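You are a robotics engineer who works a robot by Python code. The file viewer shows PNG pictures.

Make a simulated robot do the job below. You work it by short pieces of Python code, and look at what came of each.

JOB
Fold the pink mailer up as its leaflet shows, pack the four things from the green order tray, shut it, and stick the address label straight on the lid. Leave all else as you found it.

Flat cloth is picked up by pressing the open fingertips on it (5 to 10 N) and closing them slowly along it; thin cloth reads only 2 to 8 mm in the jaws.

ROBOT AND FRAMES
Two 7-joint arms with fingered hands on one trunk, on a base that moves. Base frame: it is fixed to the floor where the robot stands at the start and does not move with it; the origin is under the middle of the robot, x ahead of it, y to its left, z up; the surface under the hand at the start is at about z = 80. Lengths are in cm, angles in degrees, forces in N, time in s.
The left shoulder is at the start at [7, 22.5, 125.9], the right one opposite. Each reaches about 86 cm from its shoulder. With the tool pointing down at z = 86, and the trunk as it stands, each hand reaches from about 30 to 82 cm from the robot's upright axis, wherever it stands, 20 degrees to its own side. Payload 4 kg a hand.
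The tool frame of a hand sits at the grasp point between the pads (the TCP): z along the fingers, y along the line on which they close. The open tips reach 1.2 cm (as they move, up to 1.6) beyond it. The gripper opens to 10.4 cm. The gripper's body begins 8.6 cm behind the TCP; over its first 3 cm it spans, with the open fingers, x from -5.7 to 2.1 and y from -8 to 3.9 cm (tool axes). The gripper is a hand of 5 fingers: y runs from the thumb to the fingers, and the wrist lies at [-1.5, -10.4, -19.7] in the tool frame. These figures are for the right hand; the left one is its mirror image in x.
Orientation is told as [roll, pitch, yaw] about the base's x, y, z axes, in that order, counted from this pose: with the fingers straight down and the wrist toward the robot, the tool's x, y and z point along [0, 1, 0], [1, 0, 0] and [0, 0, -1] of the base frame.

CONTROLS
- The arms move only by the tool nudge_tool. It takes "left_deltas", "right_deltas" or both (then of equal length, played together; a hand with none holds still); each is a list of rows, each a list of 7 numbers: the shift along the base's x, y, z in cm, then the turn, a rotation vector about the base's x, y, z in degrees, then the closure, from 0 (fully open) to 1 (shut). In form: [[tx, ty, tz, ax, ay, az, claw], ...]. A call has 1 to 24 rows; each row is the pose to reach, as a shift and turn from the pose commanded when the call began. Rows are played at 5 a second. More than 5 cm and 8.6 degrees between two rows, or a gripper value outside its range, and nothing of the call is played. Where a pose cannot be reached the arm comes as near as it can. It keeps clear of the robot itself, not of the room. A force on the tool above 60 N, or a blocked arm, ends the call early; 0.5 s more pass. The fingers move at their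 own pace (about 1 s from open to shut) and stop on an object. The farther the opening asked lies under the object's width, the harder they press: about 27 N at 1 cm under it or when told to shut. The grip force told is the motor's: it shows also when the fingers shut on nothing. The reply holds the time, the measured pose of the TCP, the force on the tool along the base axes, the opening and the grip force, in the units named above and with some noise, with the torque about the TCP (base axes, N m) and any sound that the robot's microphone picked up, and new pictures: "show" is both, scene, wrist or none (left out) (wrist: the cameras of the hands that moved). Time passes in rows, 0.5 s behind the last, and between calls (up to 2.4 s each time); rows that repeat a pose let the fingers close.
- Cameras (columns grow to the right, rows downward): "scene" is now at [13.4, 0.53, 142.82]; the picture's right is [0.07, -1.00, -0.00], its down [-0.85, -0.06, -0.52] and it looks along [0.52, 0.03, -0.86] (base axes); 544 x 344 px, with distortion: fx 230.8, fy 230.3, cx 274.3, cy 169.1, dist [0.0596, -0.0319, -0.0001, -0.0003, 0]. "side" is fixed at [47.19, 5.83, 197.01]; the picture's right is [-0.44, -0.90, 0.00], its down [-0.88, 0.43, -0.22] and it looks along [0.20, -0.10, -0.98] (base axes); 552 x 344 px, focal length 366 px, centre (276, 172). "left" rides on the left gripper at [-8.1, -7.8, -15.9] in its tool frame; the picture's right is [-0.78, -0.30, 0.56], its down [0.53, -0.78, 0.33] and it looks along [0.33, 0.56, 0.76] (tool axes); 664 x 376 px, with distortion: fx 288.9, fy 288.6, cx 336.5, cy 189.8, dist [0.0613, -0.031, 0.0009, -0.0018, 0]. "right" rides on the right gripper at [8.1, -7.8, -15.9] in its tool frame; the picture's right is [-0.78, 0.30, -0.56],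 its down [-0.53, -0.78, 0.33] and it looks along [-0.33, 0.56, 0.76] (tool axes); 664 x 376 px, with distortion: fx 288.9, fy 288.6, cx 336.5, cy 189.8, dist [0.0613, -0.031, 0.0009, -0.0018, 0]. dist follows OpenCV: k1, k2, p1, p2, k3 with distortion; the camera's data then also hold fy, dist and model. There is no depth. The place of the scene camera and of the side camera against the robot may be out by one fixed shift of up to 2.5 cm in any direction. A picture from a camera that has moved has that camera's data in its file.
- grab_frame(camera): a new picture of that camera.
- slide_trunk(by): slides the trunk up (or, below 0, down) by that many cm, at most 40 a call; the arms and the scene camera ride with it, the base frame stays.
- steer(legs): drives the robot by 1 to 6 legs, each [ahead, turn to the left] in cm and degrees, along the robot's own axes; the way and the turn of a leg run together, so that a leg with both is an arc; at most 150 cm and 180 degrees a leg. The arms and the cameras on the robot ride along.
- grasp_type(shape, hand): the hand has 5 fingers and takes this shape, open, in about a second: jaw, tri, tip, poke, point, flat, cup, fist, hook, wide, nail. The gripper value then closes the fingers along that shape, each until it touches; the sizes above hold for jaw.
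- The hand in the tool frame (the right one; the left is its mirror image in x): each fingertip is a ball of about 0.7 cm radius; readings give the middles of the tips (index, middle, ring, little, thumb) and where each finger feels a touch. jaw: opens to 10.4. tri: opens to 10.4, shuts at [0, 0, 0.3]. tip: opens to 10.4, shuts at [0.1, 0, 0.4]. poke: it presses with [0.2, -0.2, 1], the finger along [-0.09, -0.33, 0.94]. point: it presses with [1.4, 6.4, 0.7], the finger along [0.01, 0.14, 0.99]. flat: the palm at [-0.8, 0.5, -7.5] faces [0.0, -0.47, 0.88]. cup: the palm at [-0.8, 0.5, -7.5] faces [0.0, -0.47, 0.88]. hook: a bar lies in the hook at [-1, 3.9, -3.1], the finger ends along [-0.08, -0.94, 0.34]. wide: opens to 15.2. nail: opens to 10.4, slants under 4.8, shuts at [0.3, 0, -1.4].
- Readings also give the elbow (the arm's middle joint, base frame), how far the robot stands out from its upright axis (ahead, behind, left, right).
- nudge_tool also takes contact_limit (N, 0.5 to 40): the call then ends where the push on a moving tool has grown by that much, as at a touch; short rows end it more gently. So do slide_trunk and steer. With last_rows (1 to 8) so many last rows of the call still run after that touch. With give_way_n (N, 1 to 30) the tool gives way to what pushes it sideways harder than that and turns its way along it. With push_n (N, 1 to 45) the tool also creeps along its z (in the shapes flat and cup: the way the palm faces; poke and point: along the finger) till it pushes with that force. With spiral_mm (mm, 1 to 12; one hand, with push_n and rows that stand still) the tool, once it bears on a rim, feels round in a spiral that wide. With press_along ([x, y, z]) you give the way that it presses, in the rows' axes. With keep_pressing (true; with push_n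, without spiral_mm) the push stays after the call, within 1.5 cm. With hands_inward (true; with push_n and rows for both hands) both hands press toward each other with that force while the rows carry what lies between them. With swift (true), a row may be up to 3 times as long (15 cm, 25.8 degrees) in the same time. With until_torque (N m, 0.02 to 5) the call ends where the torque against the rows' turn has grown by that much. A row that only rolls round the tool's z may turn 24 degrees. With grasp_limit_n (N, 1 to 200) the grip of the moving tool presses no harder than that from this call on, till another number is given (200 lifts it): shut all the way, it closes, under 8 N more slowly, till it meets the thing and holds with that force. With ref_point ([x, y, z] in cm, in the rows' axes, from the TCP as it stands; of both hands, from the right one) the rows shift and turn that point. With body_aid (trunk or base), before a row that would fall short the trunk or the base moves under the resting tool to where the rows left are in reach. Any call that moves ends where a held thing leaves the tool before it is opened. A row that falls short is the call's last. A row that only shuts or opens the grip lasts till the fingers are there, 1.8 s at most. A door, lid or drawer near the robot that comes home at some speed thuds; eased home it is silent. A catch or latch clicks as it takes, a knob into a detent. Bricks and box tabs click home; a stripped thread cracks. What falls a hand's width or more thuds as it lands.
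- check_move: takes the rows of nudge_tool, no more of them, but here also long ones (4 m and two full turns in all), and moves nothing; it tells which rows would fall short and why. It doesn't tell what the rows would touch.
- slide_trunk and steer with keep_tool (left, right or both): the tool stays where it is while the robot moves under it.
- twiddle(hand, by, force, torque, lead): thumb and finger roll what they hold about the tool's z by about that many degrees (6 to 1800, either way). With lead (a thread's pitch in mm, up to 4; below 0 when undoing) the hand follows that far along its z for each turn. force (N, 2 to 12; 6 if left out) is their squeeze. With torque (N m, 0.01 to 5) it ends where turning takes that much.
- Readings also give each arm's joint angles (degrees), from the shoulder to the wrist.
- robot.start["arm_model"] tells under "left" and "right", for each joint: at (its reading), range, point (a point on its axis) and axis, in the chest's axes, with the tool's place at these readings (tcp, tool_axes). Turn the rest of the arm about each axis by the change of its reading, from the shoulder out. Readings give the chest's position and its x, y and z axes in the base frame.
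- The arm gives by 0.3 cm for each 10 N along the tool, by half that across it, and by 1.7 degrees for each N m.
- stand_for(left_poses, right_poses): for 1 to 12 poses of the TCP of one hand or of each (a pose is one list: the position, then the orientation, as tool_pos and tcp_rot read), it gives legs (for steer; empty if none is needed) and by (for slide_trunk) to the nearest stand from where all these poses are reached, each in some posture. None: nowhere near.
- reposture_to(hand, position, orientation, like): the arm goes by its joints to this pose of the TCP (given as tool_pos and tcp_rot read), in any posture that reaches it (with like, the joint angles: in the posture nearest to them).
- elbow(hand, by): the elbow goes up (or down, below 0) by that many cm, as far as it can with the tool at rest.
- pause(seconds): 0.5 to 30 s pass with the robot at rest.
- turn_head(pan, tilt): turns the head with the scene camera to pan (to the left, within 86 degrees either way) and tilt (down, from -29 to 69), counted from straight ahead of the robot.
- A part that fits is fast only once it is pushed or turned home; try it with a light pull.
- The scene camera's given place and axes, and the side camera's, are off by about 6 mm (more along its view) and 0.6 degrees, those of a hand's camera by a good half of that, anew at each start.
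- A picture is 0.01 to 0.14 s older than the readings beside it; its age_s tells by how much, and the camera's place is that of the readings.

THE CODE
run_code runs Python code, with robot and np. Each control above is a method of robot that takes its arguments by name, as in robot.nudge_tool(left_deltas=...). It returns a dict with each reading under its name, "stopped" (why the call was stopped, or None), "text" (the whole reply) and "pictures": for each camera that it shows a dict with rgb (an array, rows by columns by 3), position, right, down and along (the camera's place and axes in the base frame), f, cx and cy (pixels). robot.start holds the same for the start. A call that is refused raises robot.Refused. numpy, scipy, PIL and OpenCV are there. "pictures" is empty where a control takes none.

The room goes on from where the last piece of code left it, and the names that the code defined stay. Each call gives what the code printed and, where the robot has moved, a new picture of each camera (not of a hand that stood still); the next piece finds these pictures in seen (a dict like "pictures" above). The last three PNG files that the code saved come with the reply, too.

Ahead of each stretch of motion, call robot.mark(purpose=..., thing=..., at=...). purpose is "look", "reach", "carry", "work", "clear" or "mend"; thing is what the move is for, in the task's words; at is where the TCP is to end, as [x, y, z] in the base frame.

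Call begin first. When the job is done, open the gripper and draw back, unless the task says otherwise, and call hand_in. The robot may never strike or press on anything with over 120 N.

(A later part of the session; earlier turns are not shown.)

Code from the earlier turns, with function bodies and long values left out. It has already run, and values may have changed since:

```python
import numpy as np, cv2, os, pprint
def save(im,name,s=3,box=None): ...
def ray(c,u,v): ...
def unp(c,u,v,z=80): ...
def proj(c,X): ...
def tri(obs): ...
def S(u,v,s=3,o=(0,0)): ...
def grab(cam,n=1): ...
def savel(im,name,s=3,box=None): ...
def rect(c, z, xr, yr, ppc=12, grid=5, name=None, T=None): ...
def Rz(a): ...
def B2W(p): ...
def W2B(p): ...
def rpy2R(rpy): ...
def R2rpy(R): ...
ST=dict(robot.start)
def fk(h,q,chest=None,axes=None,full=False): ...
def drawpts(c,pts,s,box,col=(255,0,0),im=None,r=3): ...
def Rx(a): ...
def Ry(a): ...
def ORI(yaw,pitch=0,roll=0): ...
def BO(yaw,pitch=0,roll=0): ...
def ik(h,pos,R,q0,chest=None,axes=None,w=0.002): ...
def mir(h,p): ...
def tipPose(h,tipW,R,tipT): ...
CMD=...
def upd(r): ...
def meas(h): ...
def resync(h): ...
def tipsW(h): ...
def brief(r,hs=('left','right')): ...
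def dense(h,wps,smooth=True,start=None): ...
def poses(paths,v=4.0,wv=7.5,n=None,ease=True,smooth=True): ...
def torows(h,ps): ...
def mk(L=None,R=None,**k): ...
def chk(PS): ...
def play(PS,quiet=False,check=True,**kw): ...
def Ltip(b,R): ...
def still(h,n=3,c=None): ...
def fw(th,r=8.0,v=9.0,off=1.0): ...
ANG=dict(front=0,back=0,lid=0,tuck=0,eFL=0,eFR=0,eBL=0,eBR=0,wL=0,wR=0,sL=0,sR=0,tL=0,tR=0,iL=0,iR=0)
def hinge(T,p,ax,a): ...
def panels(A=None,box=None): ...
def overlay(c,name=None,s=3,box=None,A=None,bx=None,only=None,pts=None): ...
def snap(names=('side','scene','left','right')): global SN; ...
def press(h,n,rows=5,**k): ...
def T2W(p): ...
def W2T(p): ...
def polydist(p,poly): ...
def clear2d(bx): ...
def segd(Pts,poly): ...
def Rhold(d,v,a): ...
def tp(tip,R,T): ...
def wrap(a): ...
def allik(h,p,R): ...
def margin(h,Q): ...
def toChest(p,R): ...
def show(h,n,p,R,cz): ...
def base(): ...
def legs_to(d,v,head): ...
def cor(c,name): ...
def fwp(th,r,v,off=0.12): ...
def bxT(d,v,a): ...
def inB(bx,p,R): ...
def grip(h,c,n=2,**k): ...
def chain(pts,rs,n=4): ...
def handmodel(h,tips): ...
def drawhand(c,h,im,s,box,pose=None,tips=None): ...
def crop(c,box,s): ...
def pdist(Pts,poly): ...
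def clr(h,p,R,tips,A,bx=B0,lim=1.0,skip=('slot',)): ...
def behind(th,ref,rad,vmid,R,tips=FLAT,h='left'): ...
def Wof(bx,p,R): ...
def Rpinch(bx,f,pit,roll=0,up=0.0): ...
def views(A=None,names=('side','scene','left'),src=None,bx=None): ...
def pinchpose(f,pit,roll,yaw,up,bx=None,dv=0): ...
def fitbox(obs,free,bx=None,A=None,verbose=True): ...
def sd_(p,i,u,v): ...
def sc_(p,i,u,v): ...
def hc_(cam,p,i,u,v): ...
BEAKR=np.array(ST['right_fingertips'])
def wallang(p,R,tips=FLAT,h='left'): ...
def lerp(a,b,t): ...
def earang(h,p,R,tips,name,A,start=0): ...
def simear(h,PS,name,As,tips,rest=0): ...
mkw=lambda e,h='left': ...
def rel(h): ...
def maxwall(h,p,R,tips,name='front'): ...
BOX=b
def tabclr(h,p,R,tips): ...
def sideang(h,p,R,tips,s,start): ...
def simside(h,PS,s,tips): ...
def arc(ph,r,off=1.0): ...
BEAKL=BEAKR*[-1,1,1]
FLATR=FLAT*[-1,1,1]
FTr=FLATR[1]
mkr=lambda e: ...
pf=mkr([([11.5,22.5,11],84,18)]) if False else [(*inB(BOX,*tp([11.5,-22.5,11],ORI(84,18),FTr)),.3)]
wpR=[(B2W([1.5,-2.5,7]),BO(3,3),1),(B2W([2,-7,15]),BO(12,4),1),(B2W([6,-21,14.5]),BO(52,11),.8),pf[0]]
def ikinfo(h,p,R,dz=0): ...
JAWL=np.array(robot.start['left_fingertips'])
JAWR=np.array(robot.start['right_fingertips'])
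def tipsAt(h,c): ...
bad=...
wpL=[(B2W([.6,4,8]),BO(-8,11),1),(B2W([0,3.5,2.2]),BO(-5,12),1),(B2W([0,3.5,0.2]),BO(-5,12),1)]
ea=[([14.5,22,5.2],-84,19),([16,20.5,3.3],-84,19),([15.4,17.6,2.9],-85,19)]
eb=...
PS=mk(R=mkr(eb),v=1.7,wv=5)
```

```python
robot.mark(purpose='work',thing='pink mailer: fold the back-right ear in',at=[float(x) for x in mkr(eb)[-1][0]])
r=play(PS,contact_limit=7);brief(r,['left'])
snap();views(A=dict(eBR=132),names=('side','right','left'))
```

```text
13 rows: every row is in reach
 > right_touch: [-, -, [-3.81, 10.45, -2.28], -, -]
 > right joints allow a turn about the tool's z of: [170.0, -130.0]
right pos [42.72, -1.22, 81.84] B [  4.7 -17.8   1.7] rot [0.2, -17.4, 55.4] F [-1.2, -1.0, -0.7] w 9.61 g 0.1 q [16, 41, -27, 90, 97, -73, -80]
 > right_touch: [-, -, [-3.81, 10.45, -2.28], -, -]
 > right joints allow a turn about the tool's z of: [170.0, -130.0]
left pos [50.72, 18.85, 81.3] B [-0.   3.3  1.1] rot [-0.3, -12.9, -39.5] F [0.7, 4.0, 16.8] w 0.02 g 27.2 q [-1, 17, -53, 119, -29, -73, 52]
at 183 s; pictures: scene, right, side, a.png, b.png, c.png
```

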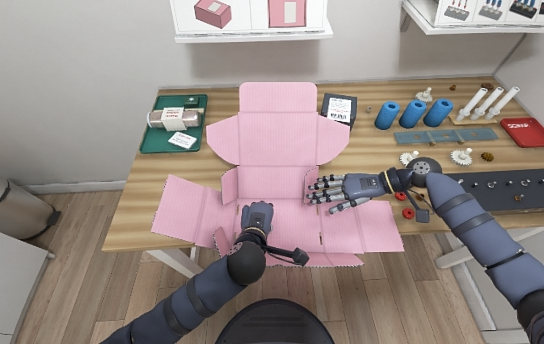

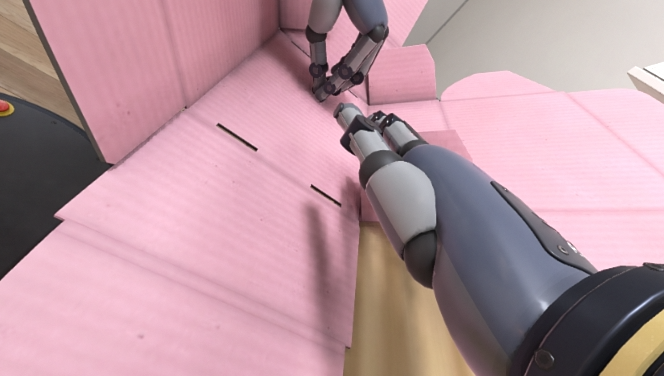

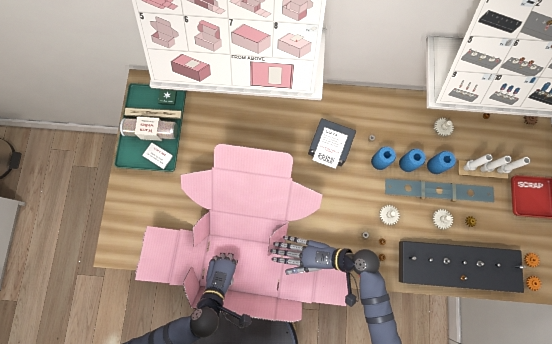

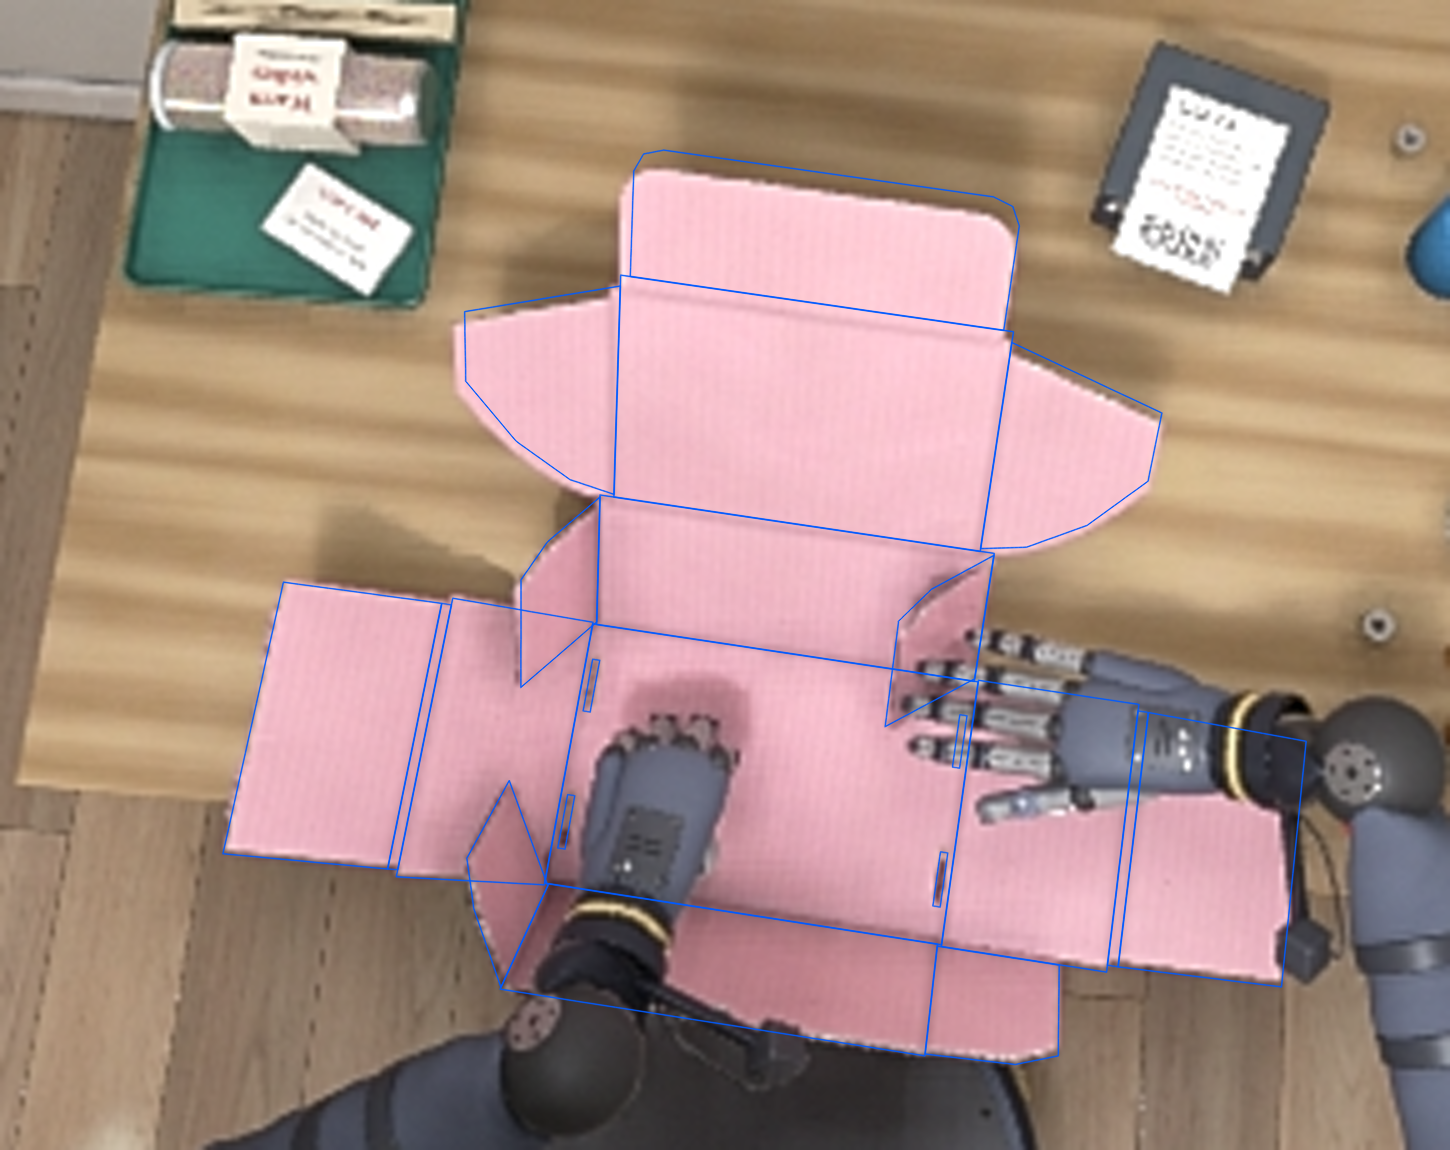

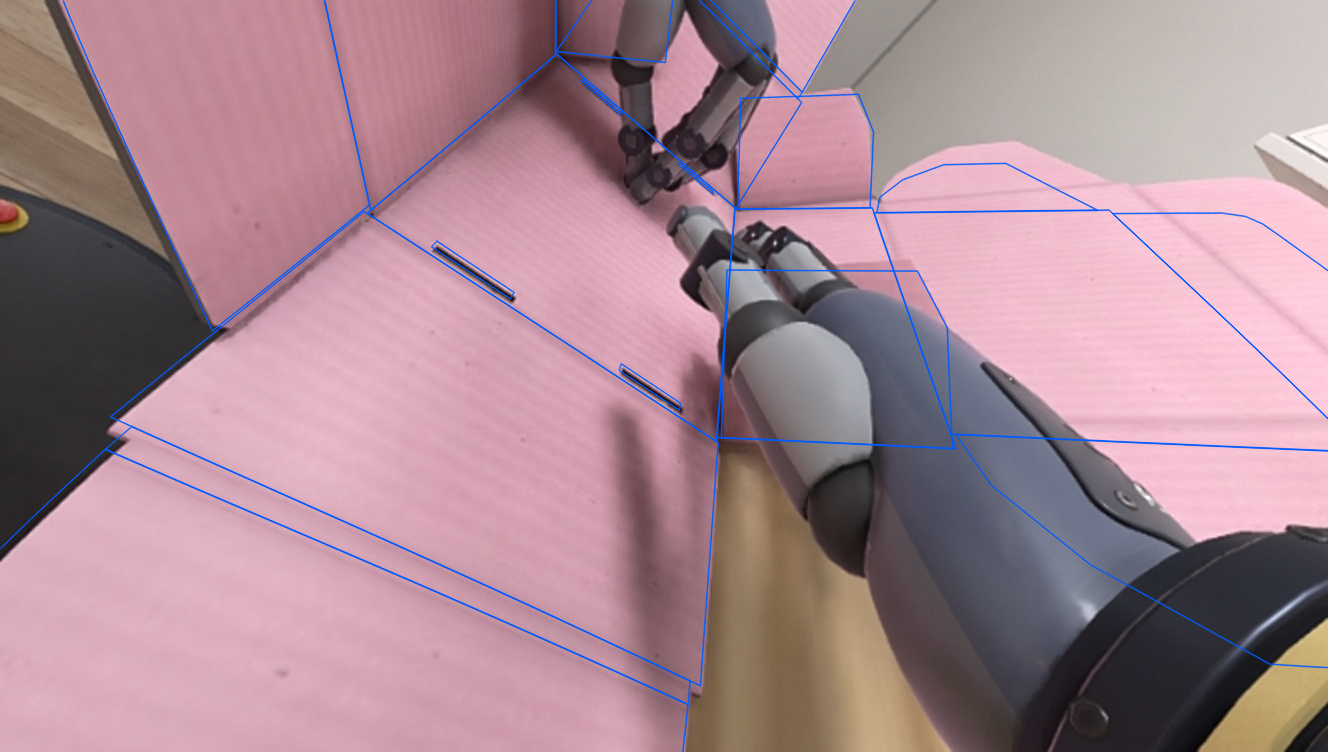

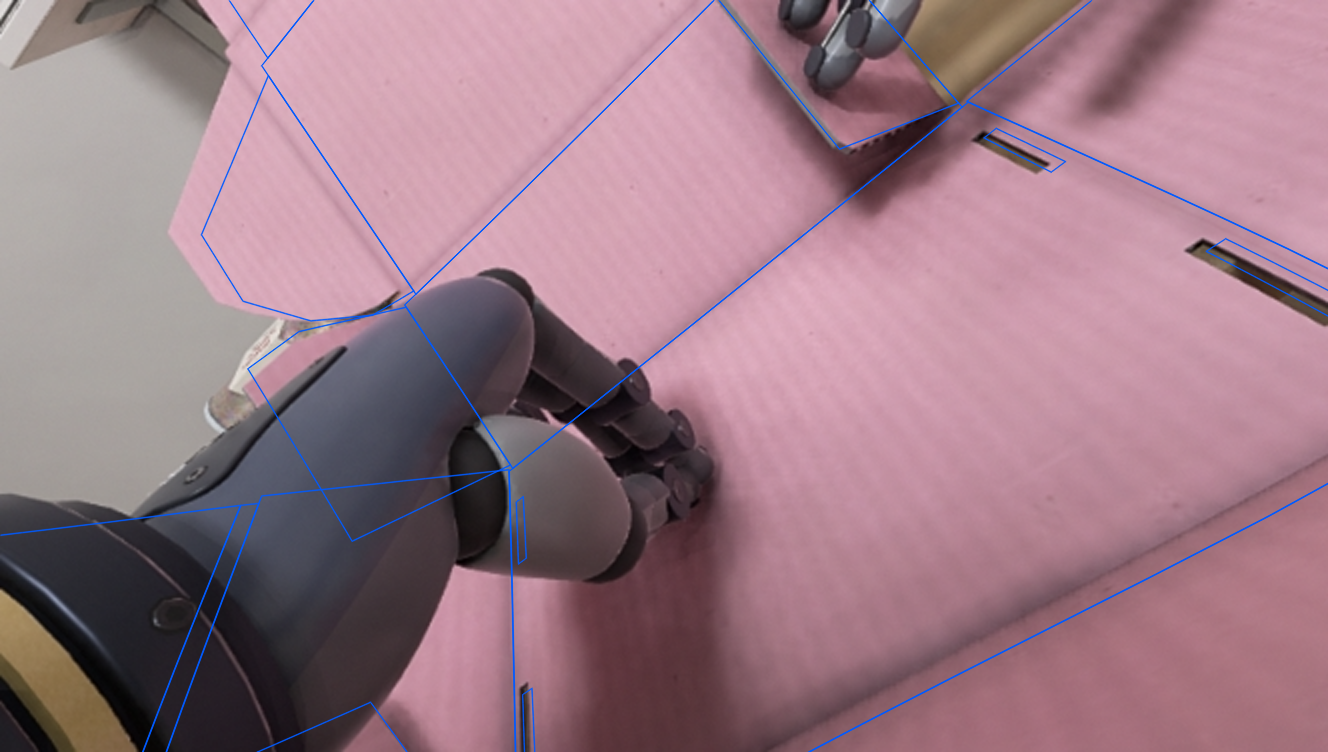

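```python
ANG.update(eBR=68,back=45)
fa=[([4.8,14,7.2],-88,18),([1,20.5,6.6],-82,18),([-8,22.3,4.8],-74,18),([-14,20.3,3.3],-70,19),([-14,16.9,2.9],-70,19)]
fb=[([-11.4,16.6,3.0],-70,19),([-8.4,16.3,3.9],-72,19),([-4.9,15.5,4.8],-78,18),([-3.2,13.2,5.3],-85,18),([-3.0,10.8,5.6],-88,18),([-3.9,8.3,5.8],-88,18)]
ok=chk(mk(R=mkr(fa+fb),v=3))
PS=mk(R=mkr(fa),v=3.4,wv=6)
for p,R,c in PS['right']:
    cl=clr('right',W2B(p),Rz(-BOX['a'])@R,FLATR,{'eBR':130},lim=1)
    if cl: print((W2B(p+R@FTr)).round(1),cl)
if ok:
    robot.mark(purpose='reach',thing='pink mailer: front-right ear',at=[float(x) for x in mkr(fa)[-1][0]])
    r=play(PS)
    if not r['stopped']:
        robot.mark(purpose='work',thing='pink mailer: fold the front-right ear in',at=[float(x) for x in mkr(fb)[-1][0]])
        r=play(mk(R=mkr(fb),v=1.7,wv=5),contact_limit=7);brief(r,['left'])
snap();views(A=dict(eFR=135),names=('side','right','scene'))
```

```text
20 rows: every row is in reach
12 rows: every row is in reach
 > right joints allow a turn about the tool's z of: [40.0, -220.0]
right pos [19.52, 5.56, 77.35] B [-18.3 -25.3  -2.8] rot [0.2, -18.4, 35.8] F [-0.5, -0.4, -0.3] w 9.61 g 0.0 q [-53, 49, 8, 115, 109, -46, -99]
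13 rows: every row is in reach
 > right_touch: [[1.62, 10.36, -2.37], -, -, -, -]
 > right joints allow a turn about the tool's z of: [130.0, -200.0]
right pos [34.49, 4.23, 80.67] B [ -5.2 -17.9   0.5] rot [0.0, -17.6, 53.5] F [-0.1, -1.8, 0.1] w 9.61 g 0.0 q [-5, 50, -20, 108, 97, -62, -79]
 > right_touch: [[1.62, 10.36, -2.37], -, -, -, -]
 > right joints allow a turn about the tool's z of: [130.0, -200.0]
left pos [50.71, 18.76, 81.28] B [0.  3.2 1.1] rot [-0.4, -12.9, -39.5] F [0.6, 2.3, 16.1] w 0.02 g 27.0 q [-1, 17, -53, 120, -29, -73, 52]
at 194 s; pictures: scene, right, side, a.png, b.png, c.png
```

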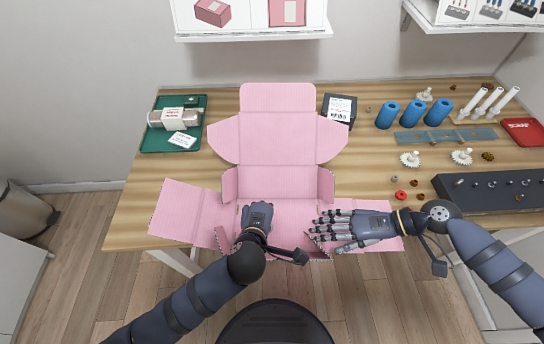

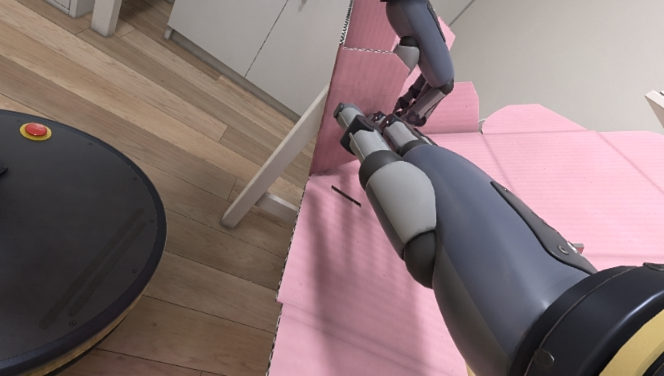

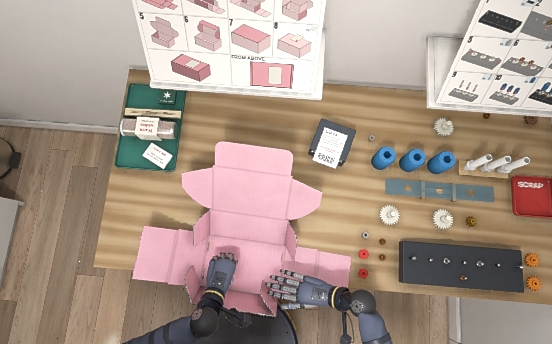

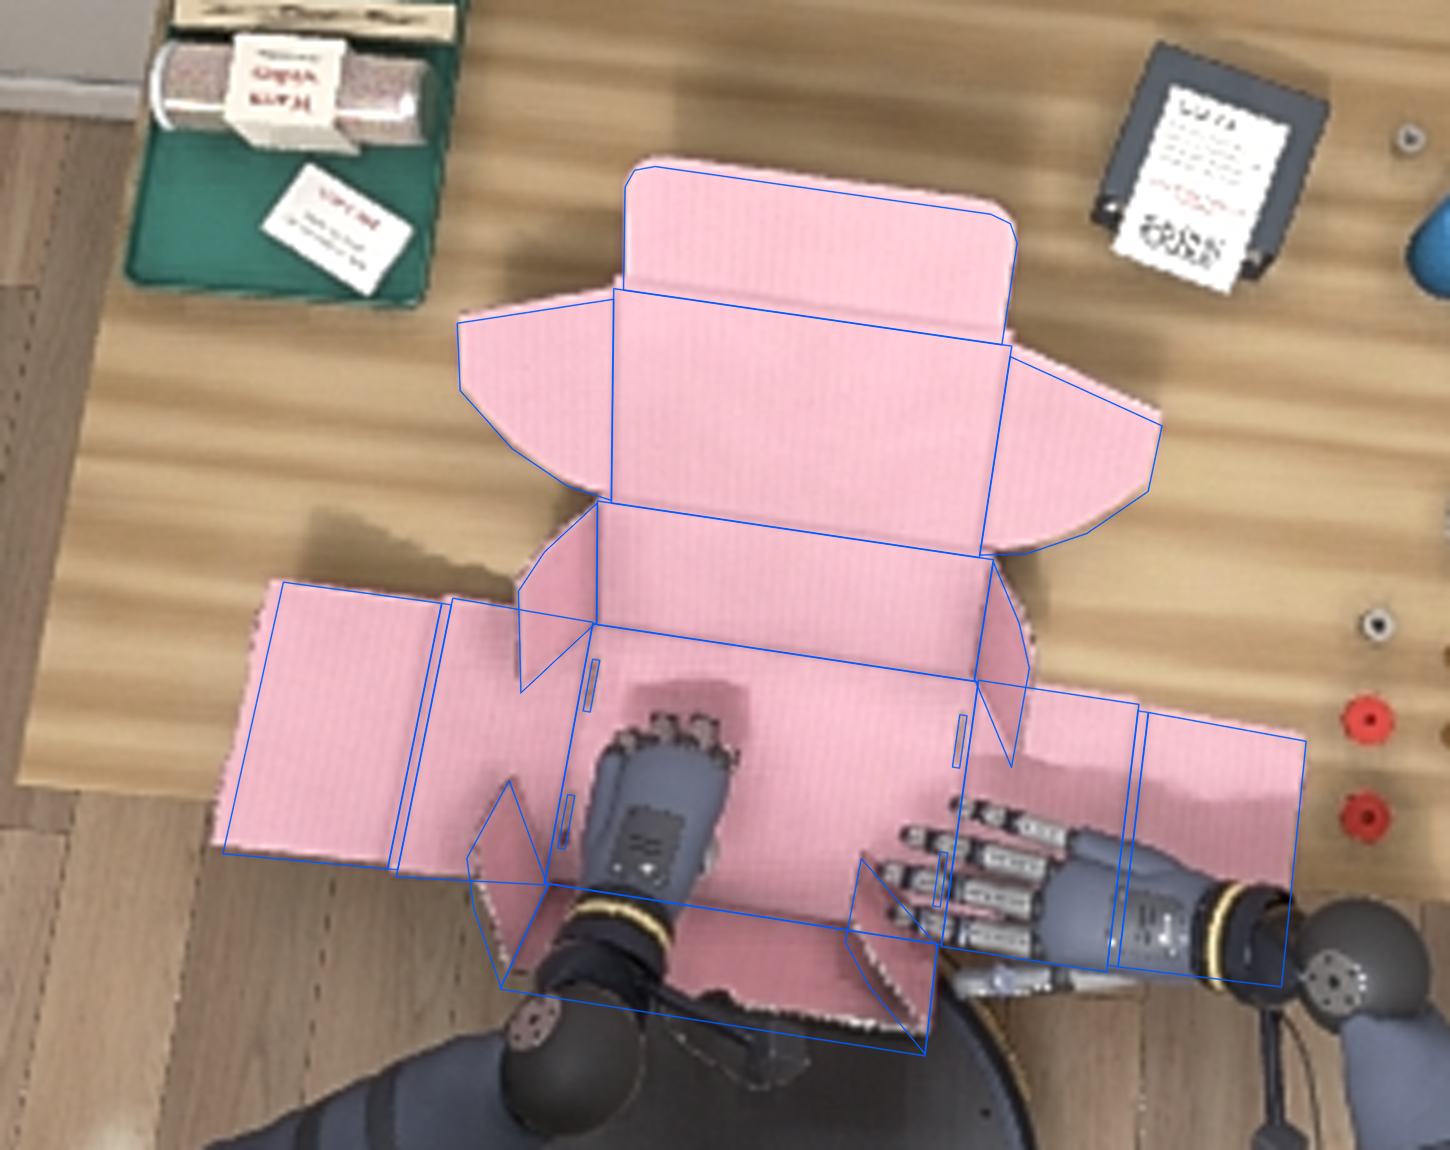

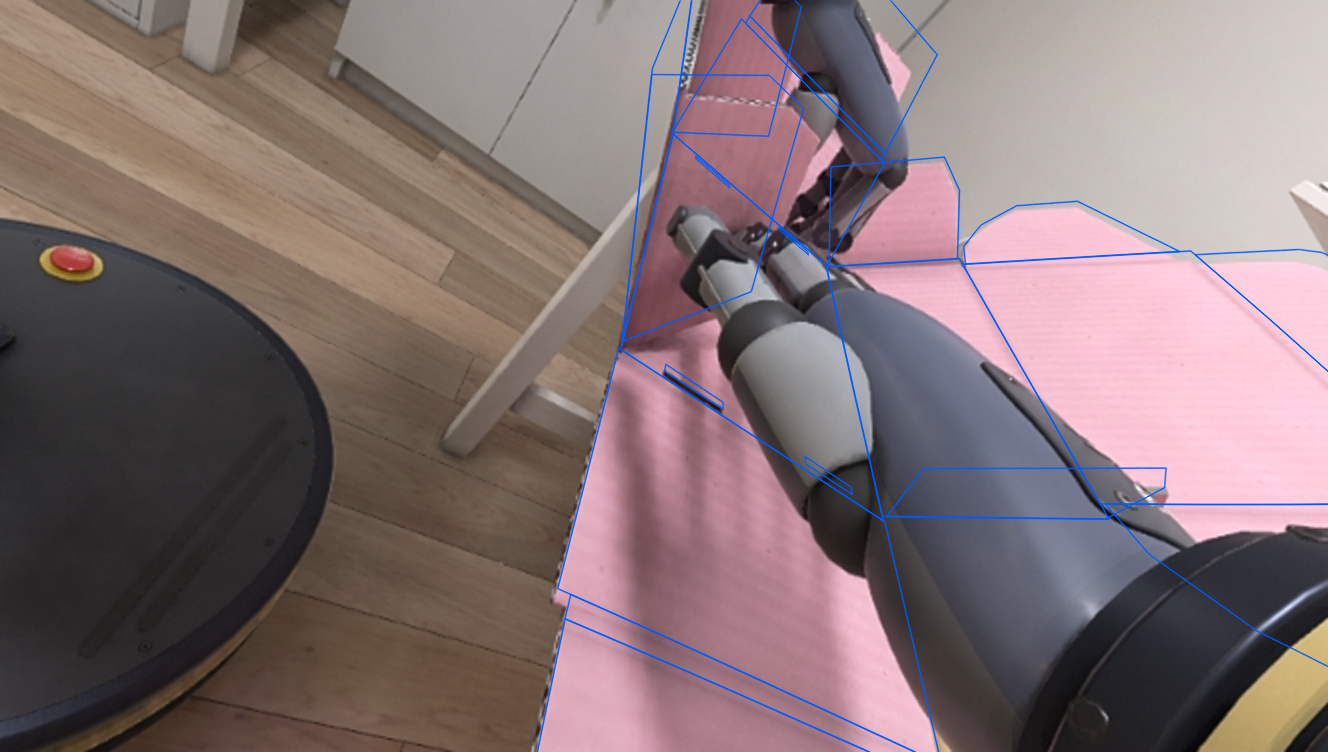

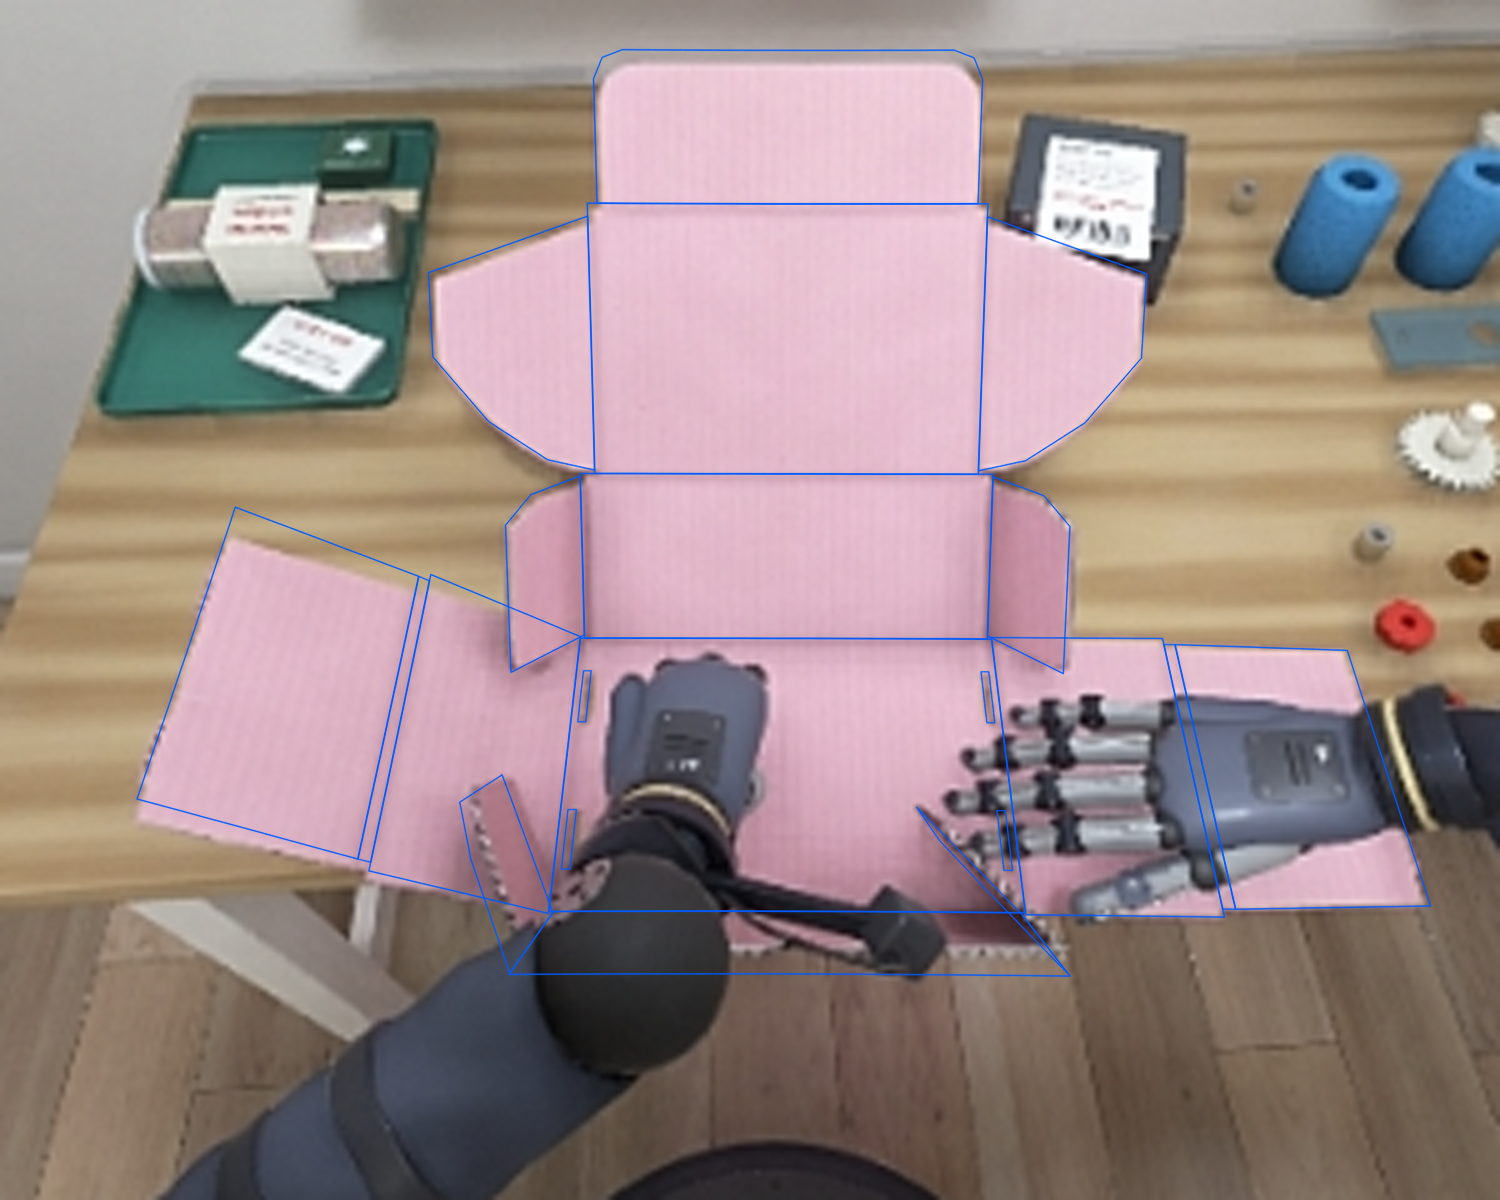

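```python
ANG.update(eFR=68,front=66,back=44,sL=38)
ga=[([-4.4,13.5,5.9],-85,18),([-9.5,19.5,4.8],-68,22),([-12.6,20.5,1.2],-54,27),([-10.8,19.8,-1.6],-50,29),([-6.4,19.6,-1.6],-50,29)]
gb=[([-6.2,19.7,.2],-50,29),([-5.6,*arc(22,8.0)],-52,28),([-4.2,*arc(45,8.3)],-57,24),([-3,*arc(72,8.4)],-66,18),([-2,*arc(100,8.4)],-74,12),([-1.5,*arc(119,8.4)],-78,8)]
PS=mk(R=mkr(ga+gb),v=2.2,wv=6);ok=chk(PS);simside('right',PS,'R',FLATR)
print(clr('left',*rel('left'),BEAKL,dict(sR=122,eFR=140,eBR=130),lim=2,skip=('slot','floor')))
```

```text
24 rows: every row is in reach
[-3.8 -9.6  5.9] 0.0 - tab (5.3, 'middle') {'eFR'}
[ -3.8 -11.8   5.9] 0.0 - tab (5.3, 'middle') {'eFR'}
[ -4.5 -13.6   5.9] 0.0 - tab (5.5, 'middle') {'eFR'}
[ -5.7 -15.1   5.9] 0.0 - tab (5.5, 'little') {'eFR'}
[ -6.9 -16.5   5.7] 0.0 - tab (5.4, 'little') set()
[ -8.2 -17.9   5.4] 0.0 - tab (5.6, 'little') set()
[ -9.3 -19.3   4.9] 0.0 - tab (6.0, 'little') set()
[-10.6 -20.2   4.1] 0.0 - tab (6.8, 'little') set()
[-11.8 -20.3   3.1] 0.0 - tab (7.7, 'little') set()
[-12.6 -20.4   1.7] 0.0 - tab (8.4, 'ring') set()
[-12.1 -20.4  -0.2] 0.0 - tab (7.8, 'ring') set()
[-10.9 -19.8  -1.6] 0.0 - tab (6.7, 'ring') set()
[ -8.8 -19.5  -1.6] 0.0 - tab (4.5, 'ring') set()
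[ -6.7 -19.5  -1.6] 1.5 little u-8.2 r15.0 tab (2.4, 'ring') set()
[ -6.2 -19.7   0.2] 10.5 - tab (2.0, 'ring') set()
[ -5.6 -20.    2. ] 21.0 middle u-5.5 r7.9 tab (2.3, 'little') set()
[ -5.  -19.6   3.7] 33.0 index u-8.0 r8.8 tab (3.2, 'little') set()
[ -4.2 -18.8   5.3] 45.0 index u-6.6 r8.0 tab (4.6, 'little') set()
[ -3.6 -17.5   6.7] 58.5 middle u-3.5 r8.3 tab (6.1, 'middle') set()
[ -3.  -15.9   7.7] 72.0 middle u-2.9 r8.4 tab (7.1, 'middle') {'eFR'}
[ -2.5 -13.9   8.4] 87.0 middle u-2.4 r8.5 tab (7.8, 'middle') {'eFR'}
[ -2.  -11.6   8.5] 103.5 middle u-1.9 r8.5 tab (7.9, 'middle') {'eFR'}
[-1.6 -9.9  8.1] 115.5 middle u-1.6 r8.4 tab (7.5, 'middle') {'eFR'}
[-1.5 -9.1  7.9] 121.5 middle u-1.4 r8.5 tab (7.3, 'middle') {'eFR'}
{'front': (1.2, 'wrist'), 'table': (-0.0, 'middle')}
at 194 s; pictures: scene, side
```

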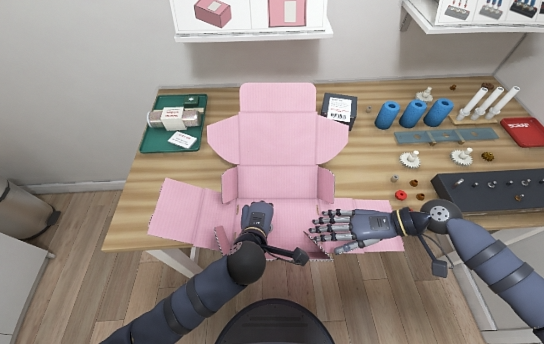

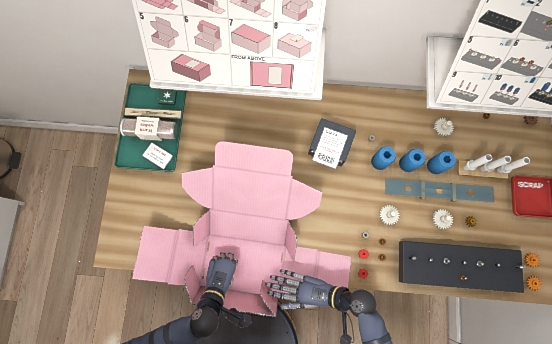

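```python
ga[-2]=([-10.8,19.8,-1.9],-50,29);ga[-1]=([-6.4,19.6,-1.9],-50,29)
robot.mark(purpose='reach',thing='pink mailer: right side wall',at=[float(x) for x in mkr(ga)[-1][0]])
r=play(mk(R=mkr(ga),v=2.8,wv=6))
if r is not None and not r['stopped']:
    robot.mark(purpose='work',thing='pink mailer: raise the right side wall',at=[float(x) for x in mkr(gb)[-1][0]])
    r=play(mk(R=mkr(gb),v=1.6,wv=5),contact_limit=9);brief(r,['left'])
snap();views(A=dict(sR=120,eFR=140,eBR=128),names=('side','right','left'))
```

```text
13 rows: every row is in reach
 > right joints allow a turn about the tool's z of: [130.0, -260.0]
right pos [24.06, 2.47, 71.18] B [-12.8 -25.3  -9. ] rot [0.0, -28.5, 15.9] F [0.4, 0.4, 0.3] w 9.61 g 0.0 q [-41, 31, 6, 97, 118, -46, -111]
14 rows: every row is in reach
 > right_touch: [-, [-0.73, 11.28, -1.73], -, -, -]
 > right joints allow a turn about the tool's z of: [140.0, -220.0]
right pos [34.32, 3.01, 84.55] B [ -4.6 -19.    4.4] rot [0.0, -7.5, 43.9] F [-4.3, -4.7, 1.5] w 9.61 g 0.1 q [-3, 59, -23, 120, 84, -54, -53]
 > right_touch: [-, [-0.73, 11.28, -1.73], -, -, -]
 > right joints allow a turn about the tool's z of: [140.0, -220.0]
left pos [50.79, 18.67, 81.37] B [0.1 3.2 1.2] rot [-0.5, -13.1, -39.5] F [0.8, 0.6, 15.0] w 0.02 g 27.5 q [-1, 17, -53, 119, -29, -73, 53]
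at 205 s; pictures: scene, right, side, a.png, b.png, c.png
```

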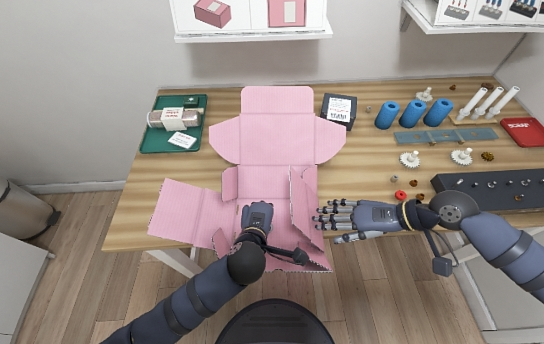

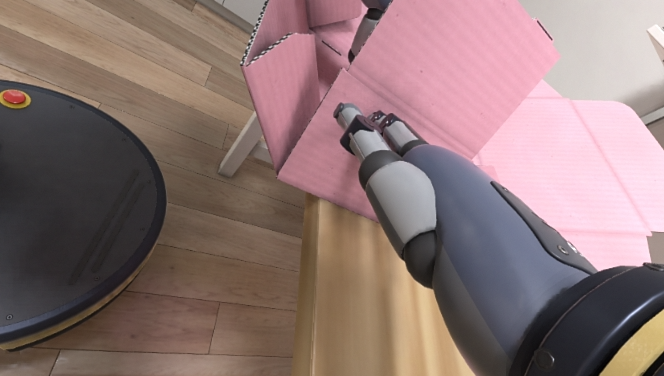

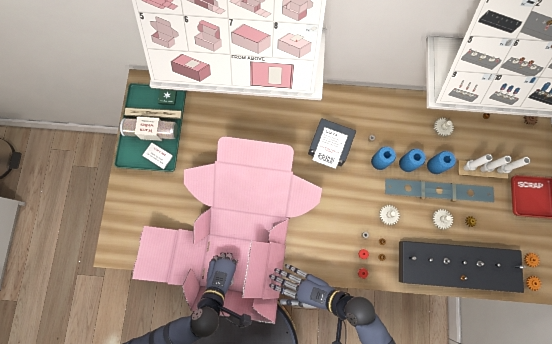

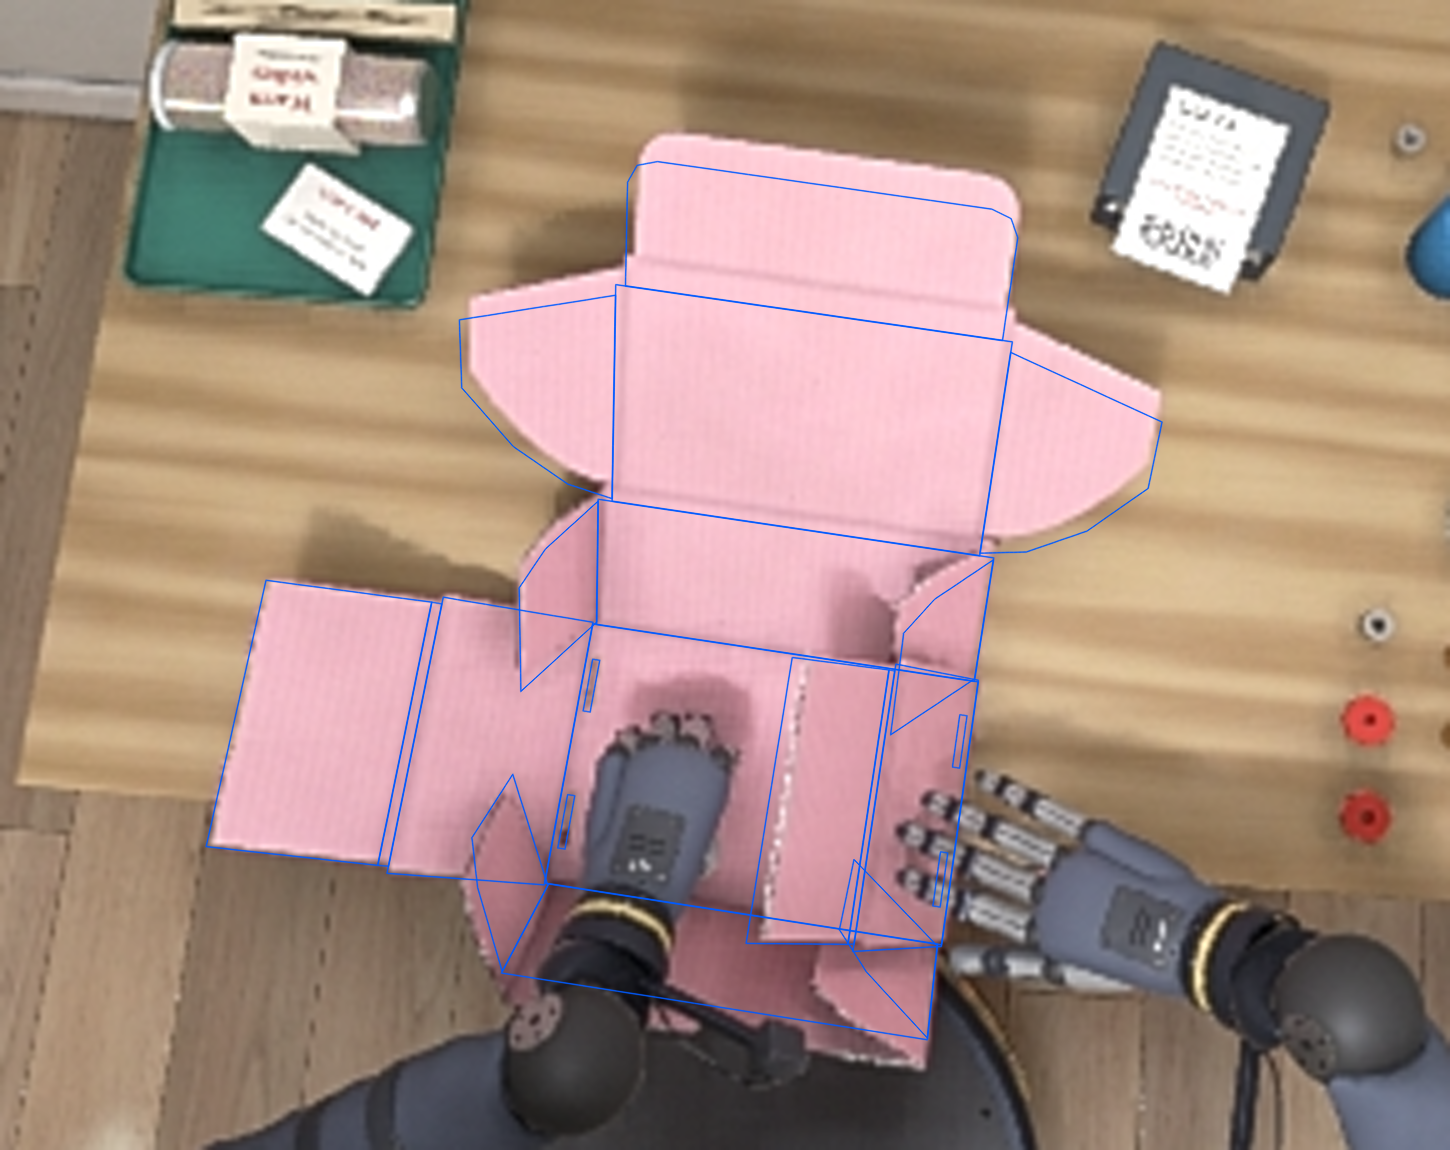

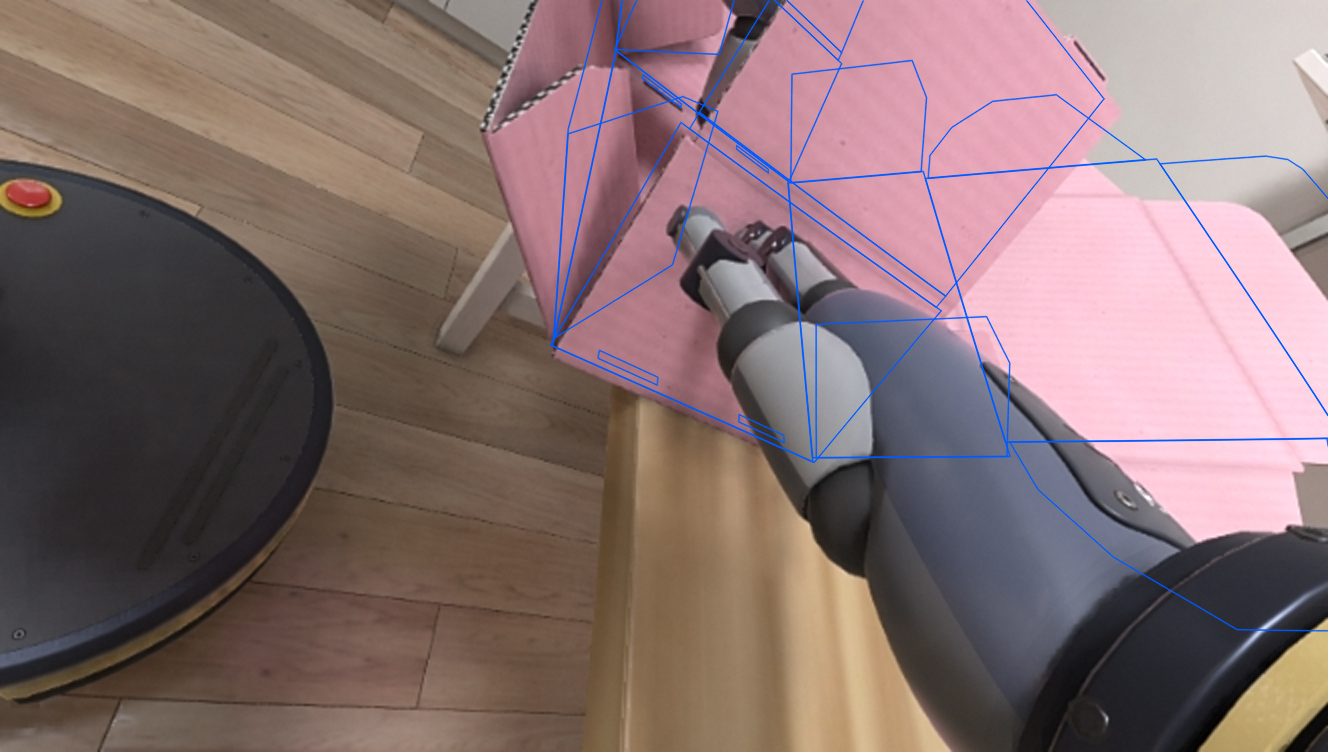

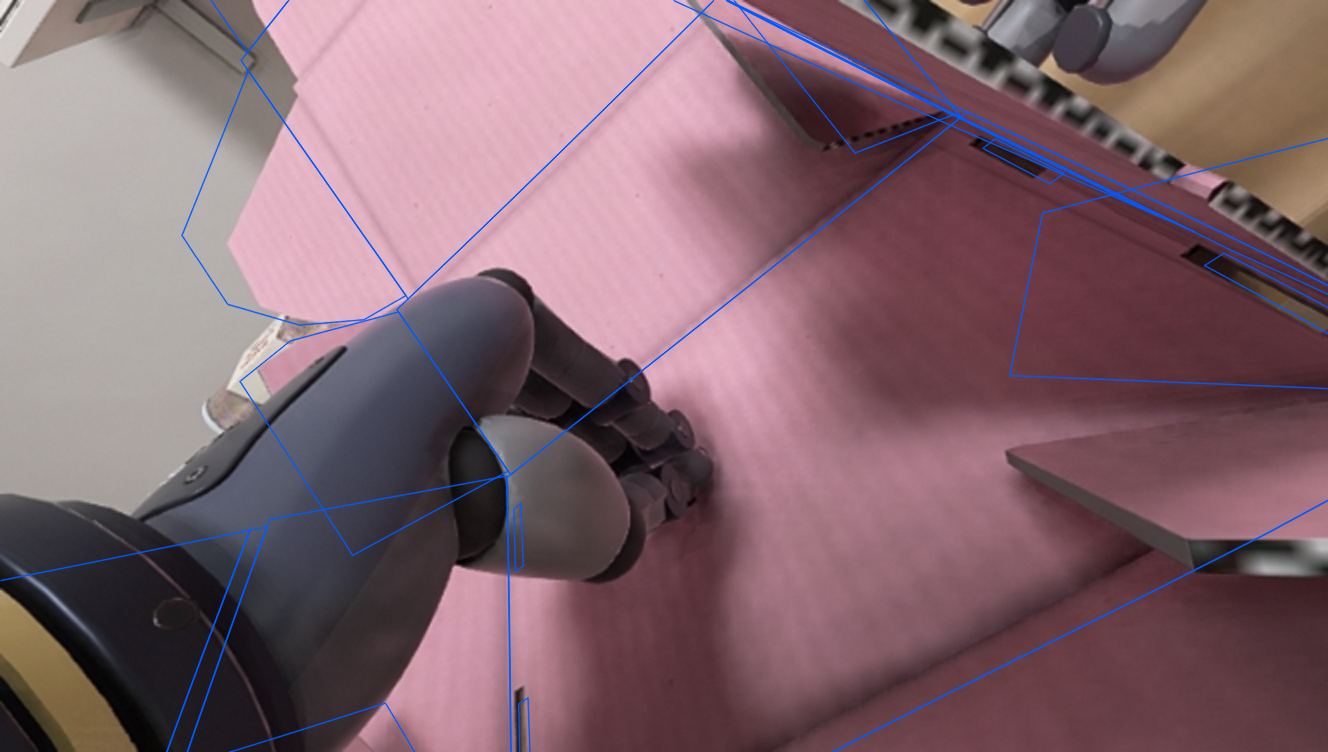

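```python
gc=[([-2,*arc(100,8.4)],-74,12),([-3,*arc(74,8.4)],-66,16),([-4.5,*arc(52,8.4)],-60,19),([-9,20.3,6.2],-58,18),([-14,21,10],-56,14)]
w=mkr(gc);robot.mark(purpose='clear',thing='pink mailer: ease the right side wall off',at=[float(x) for x in w[-1][0]])
r=play(mk(R=w,v=2.2,wv=6))
if r is not None and not r['stopped']:
    r=upd(robot.grasp_type(shape='wide',hand='right'));CMD['right'][2]=0;brief(r);print(ST['right_fingertips'])
ANG.update(sR=53,front=60,back=40)
snap();views(names=('side','right','scene'))
```

```text
12 rows: every row is in reach
 > right joints allow a turn about the tool's z of: [60.0, -160.0]
right pos [15.95, 4.0, 85.63] B [-20.4 -28.6   5.5] rot [0.0, -13.3, 21.5] F [0.3, 0.7, -0.3] w 9.61 g 0.0 q [-67, 30, 35, 132, 97, -56, -80]
left pos [50.79, 18.67, 81.37] B [0.1 3.2 1.2] rot [-0.6, -13.1, -39.5] F [0.7, -0.2, 14.9] w 0.02 g 27.5 q [-1, 17, -53, 119, -29, -73, 53]
right pos [15.94, 4.0, 85.62] B [-20.4 -28.6   5.5] rot [0.0, -13.3, 21.5] F [-0.3, 0.4, -0.2] w 12.74 g 0.1 q [-67, 30, 35, 132, 97, -56, -80]
[[0.63, 8.13, -1.54], [-1.03, 8.45, -1.29], [-2.82, 8.47, -1.74], [-4.7, 7.72, -3.67], [1.06, -7.28, -0.8]]
at 210 s; pictures: scene, right, side, a.png, b.png, c.png
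```

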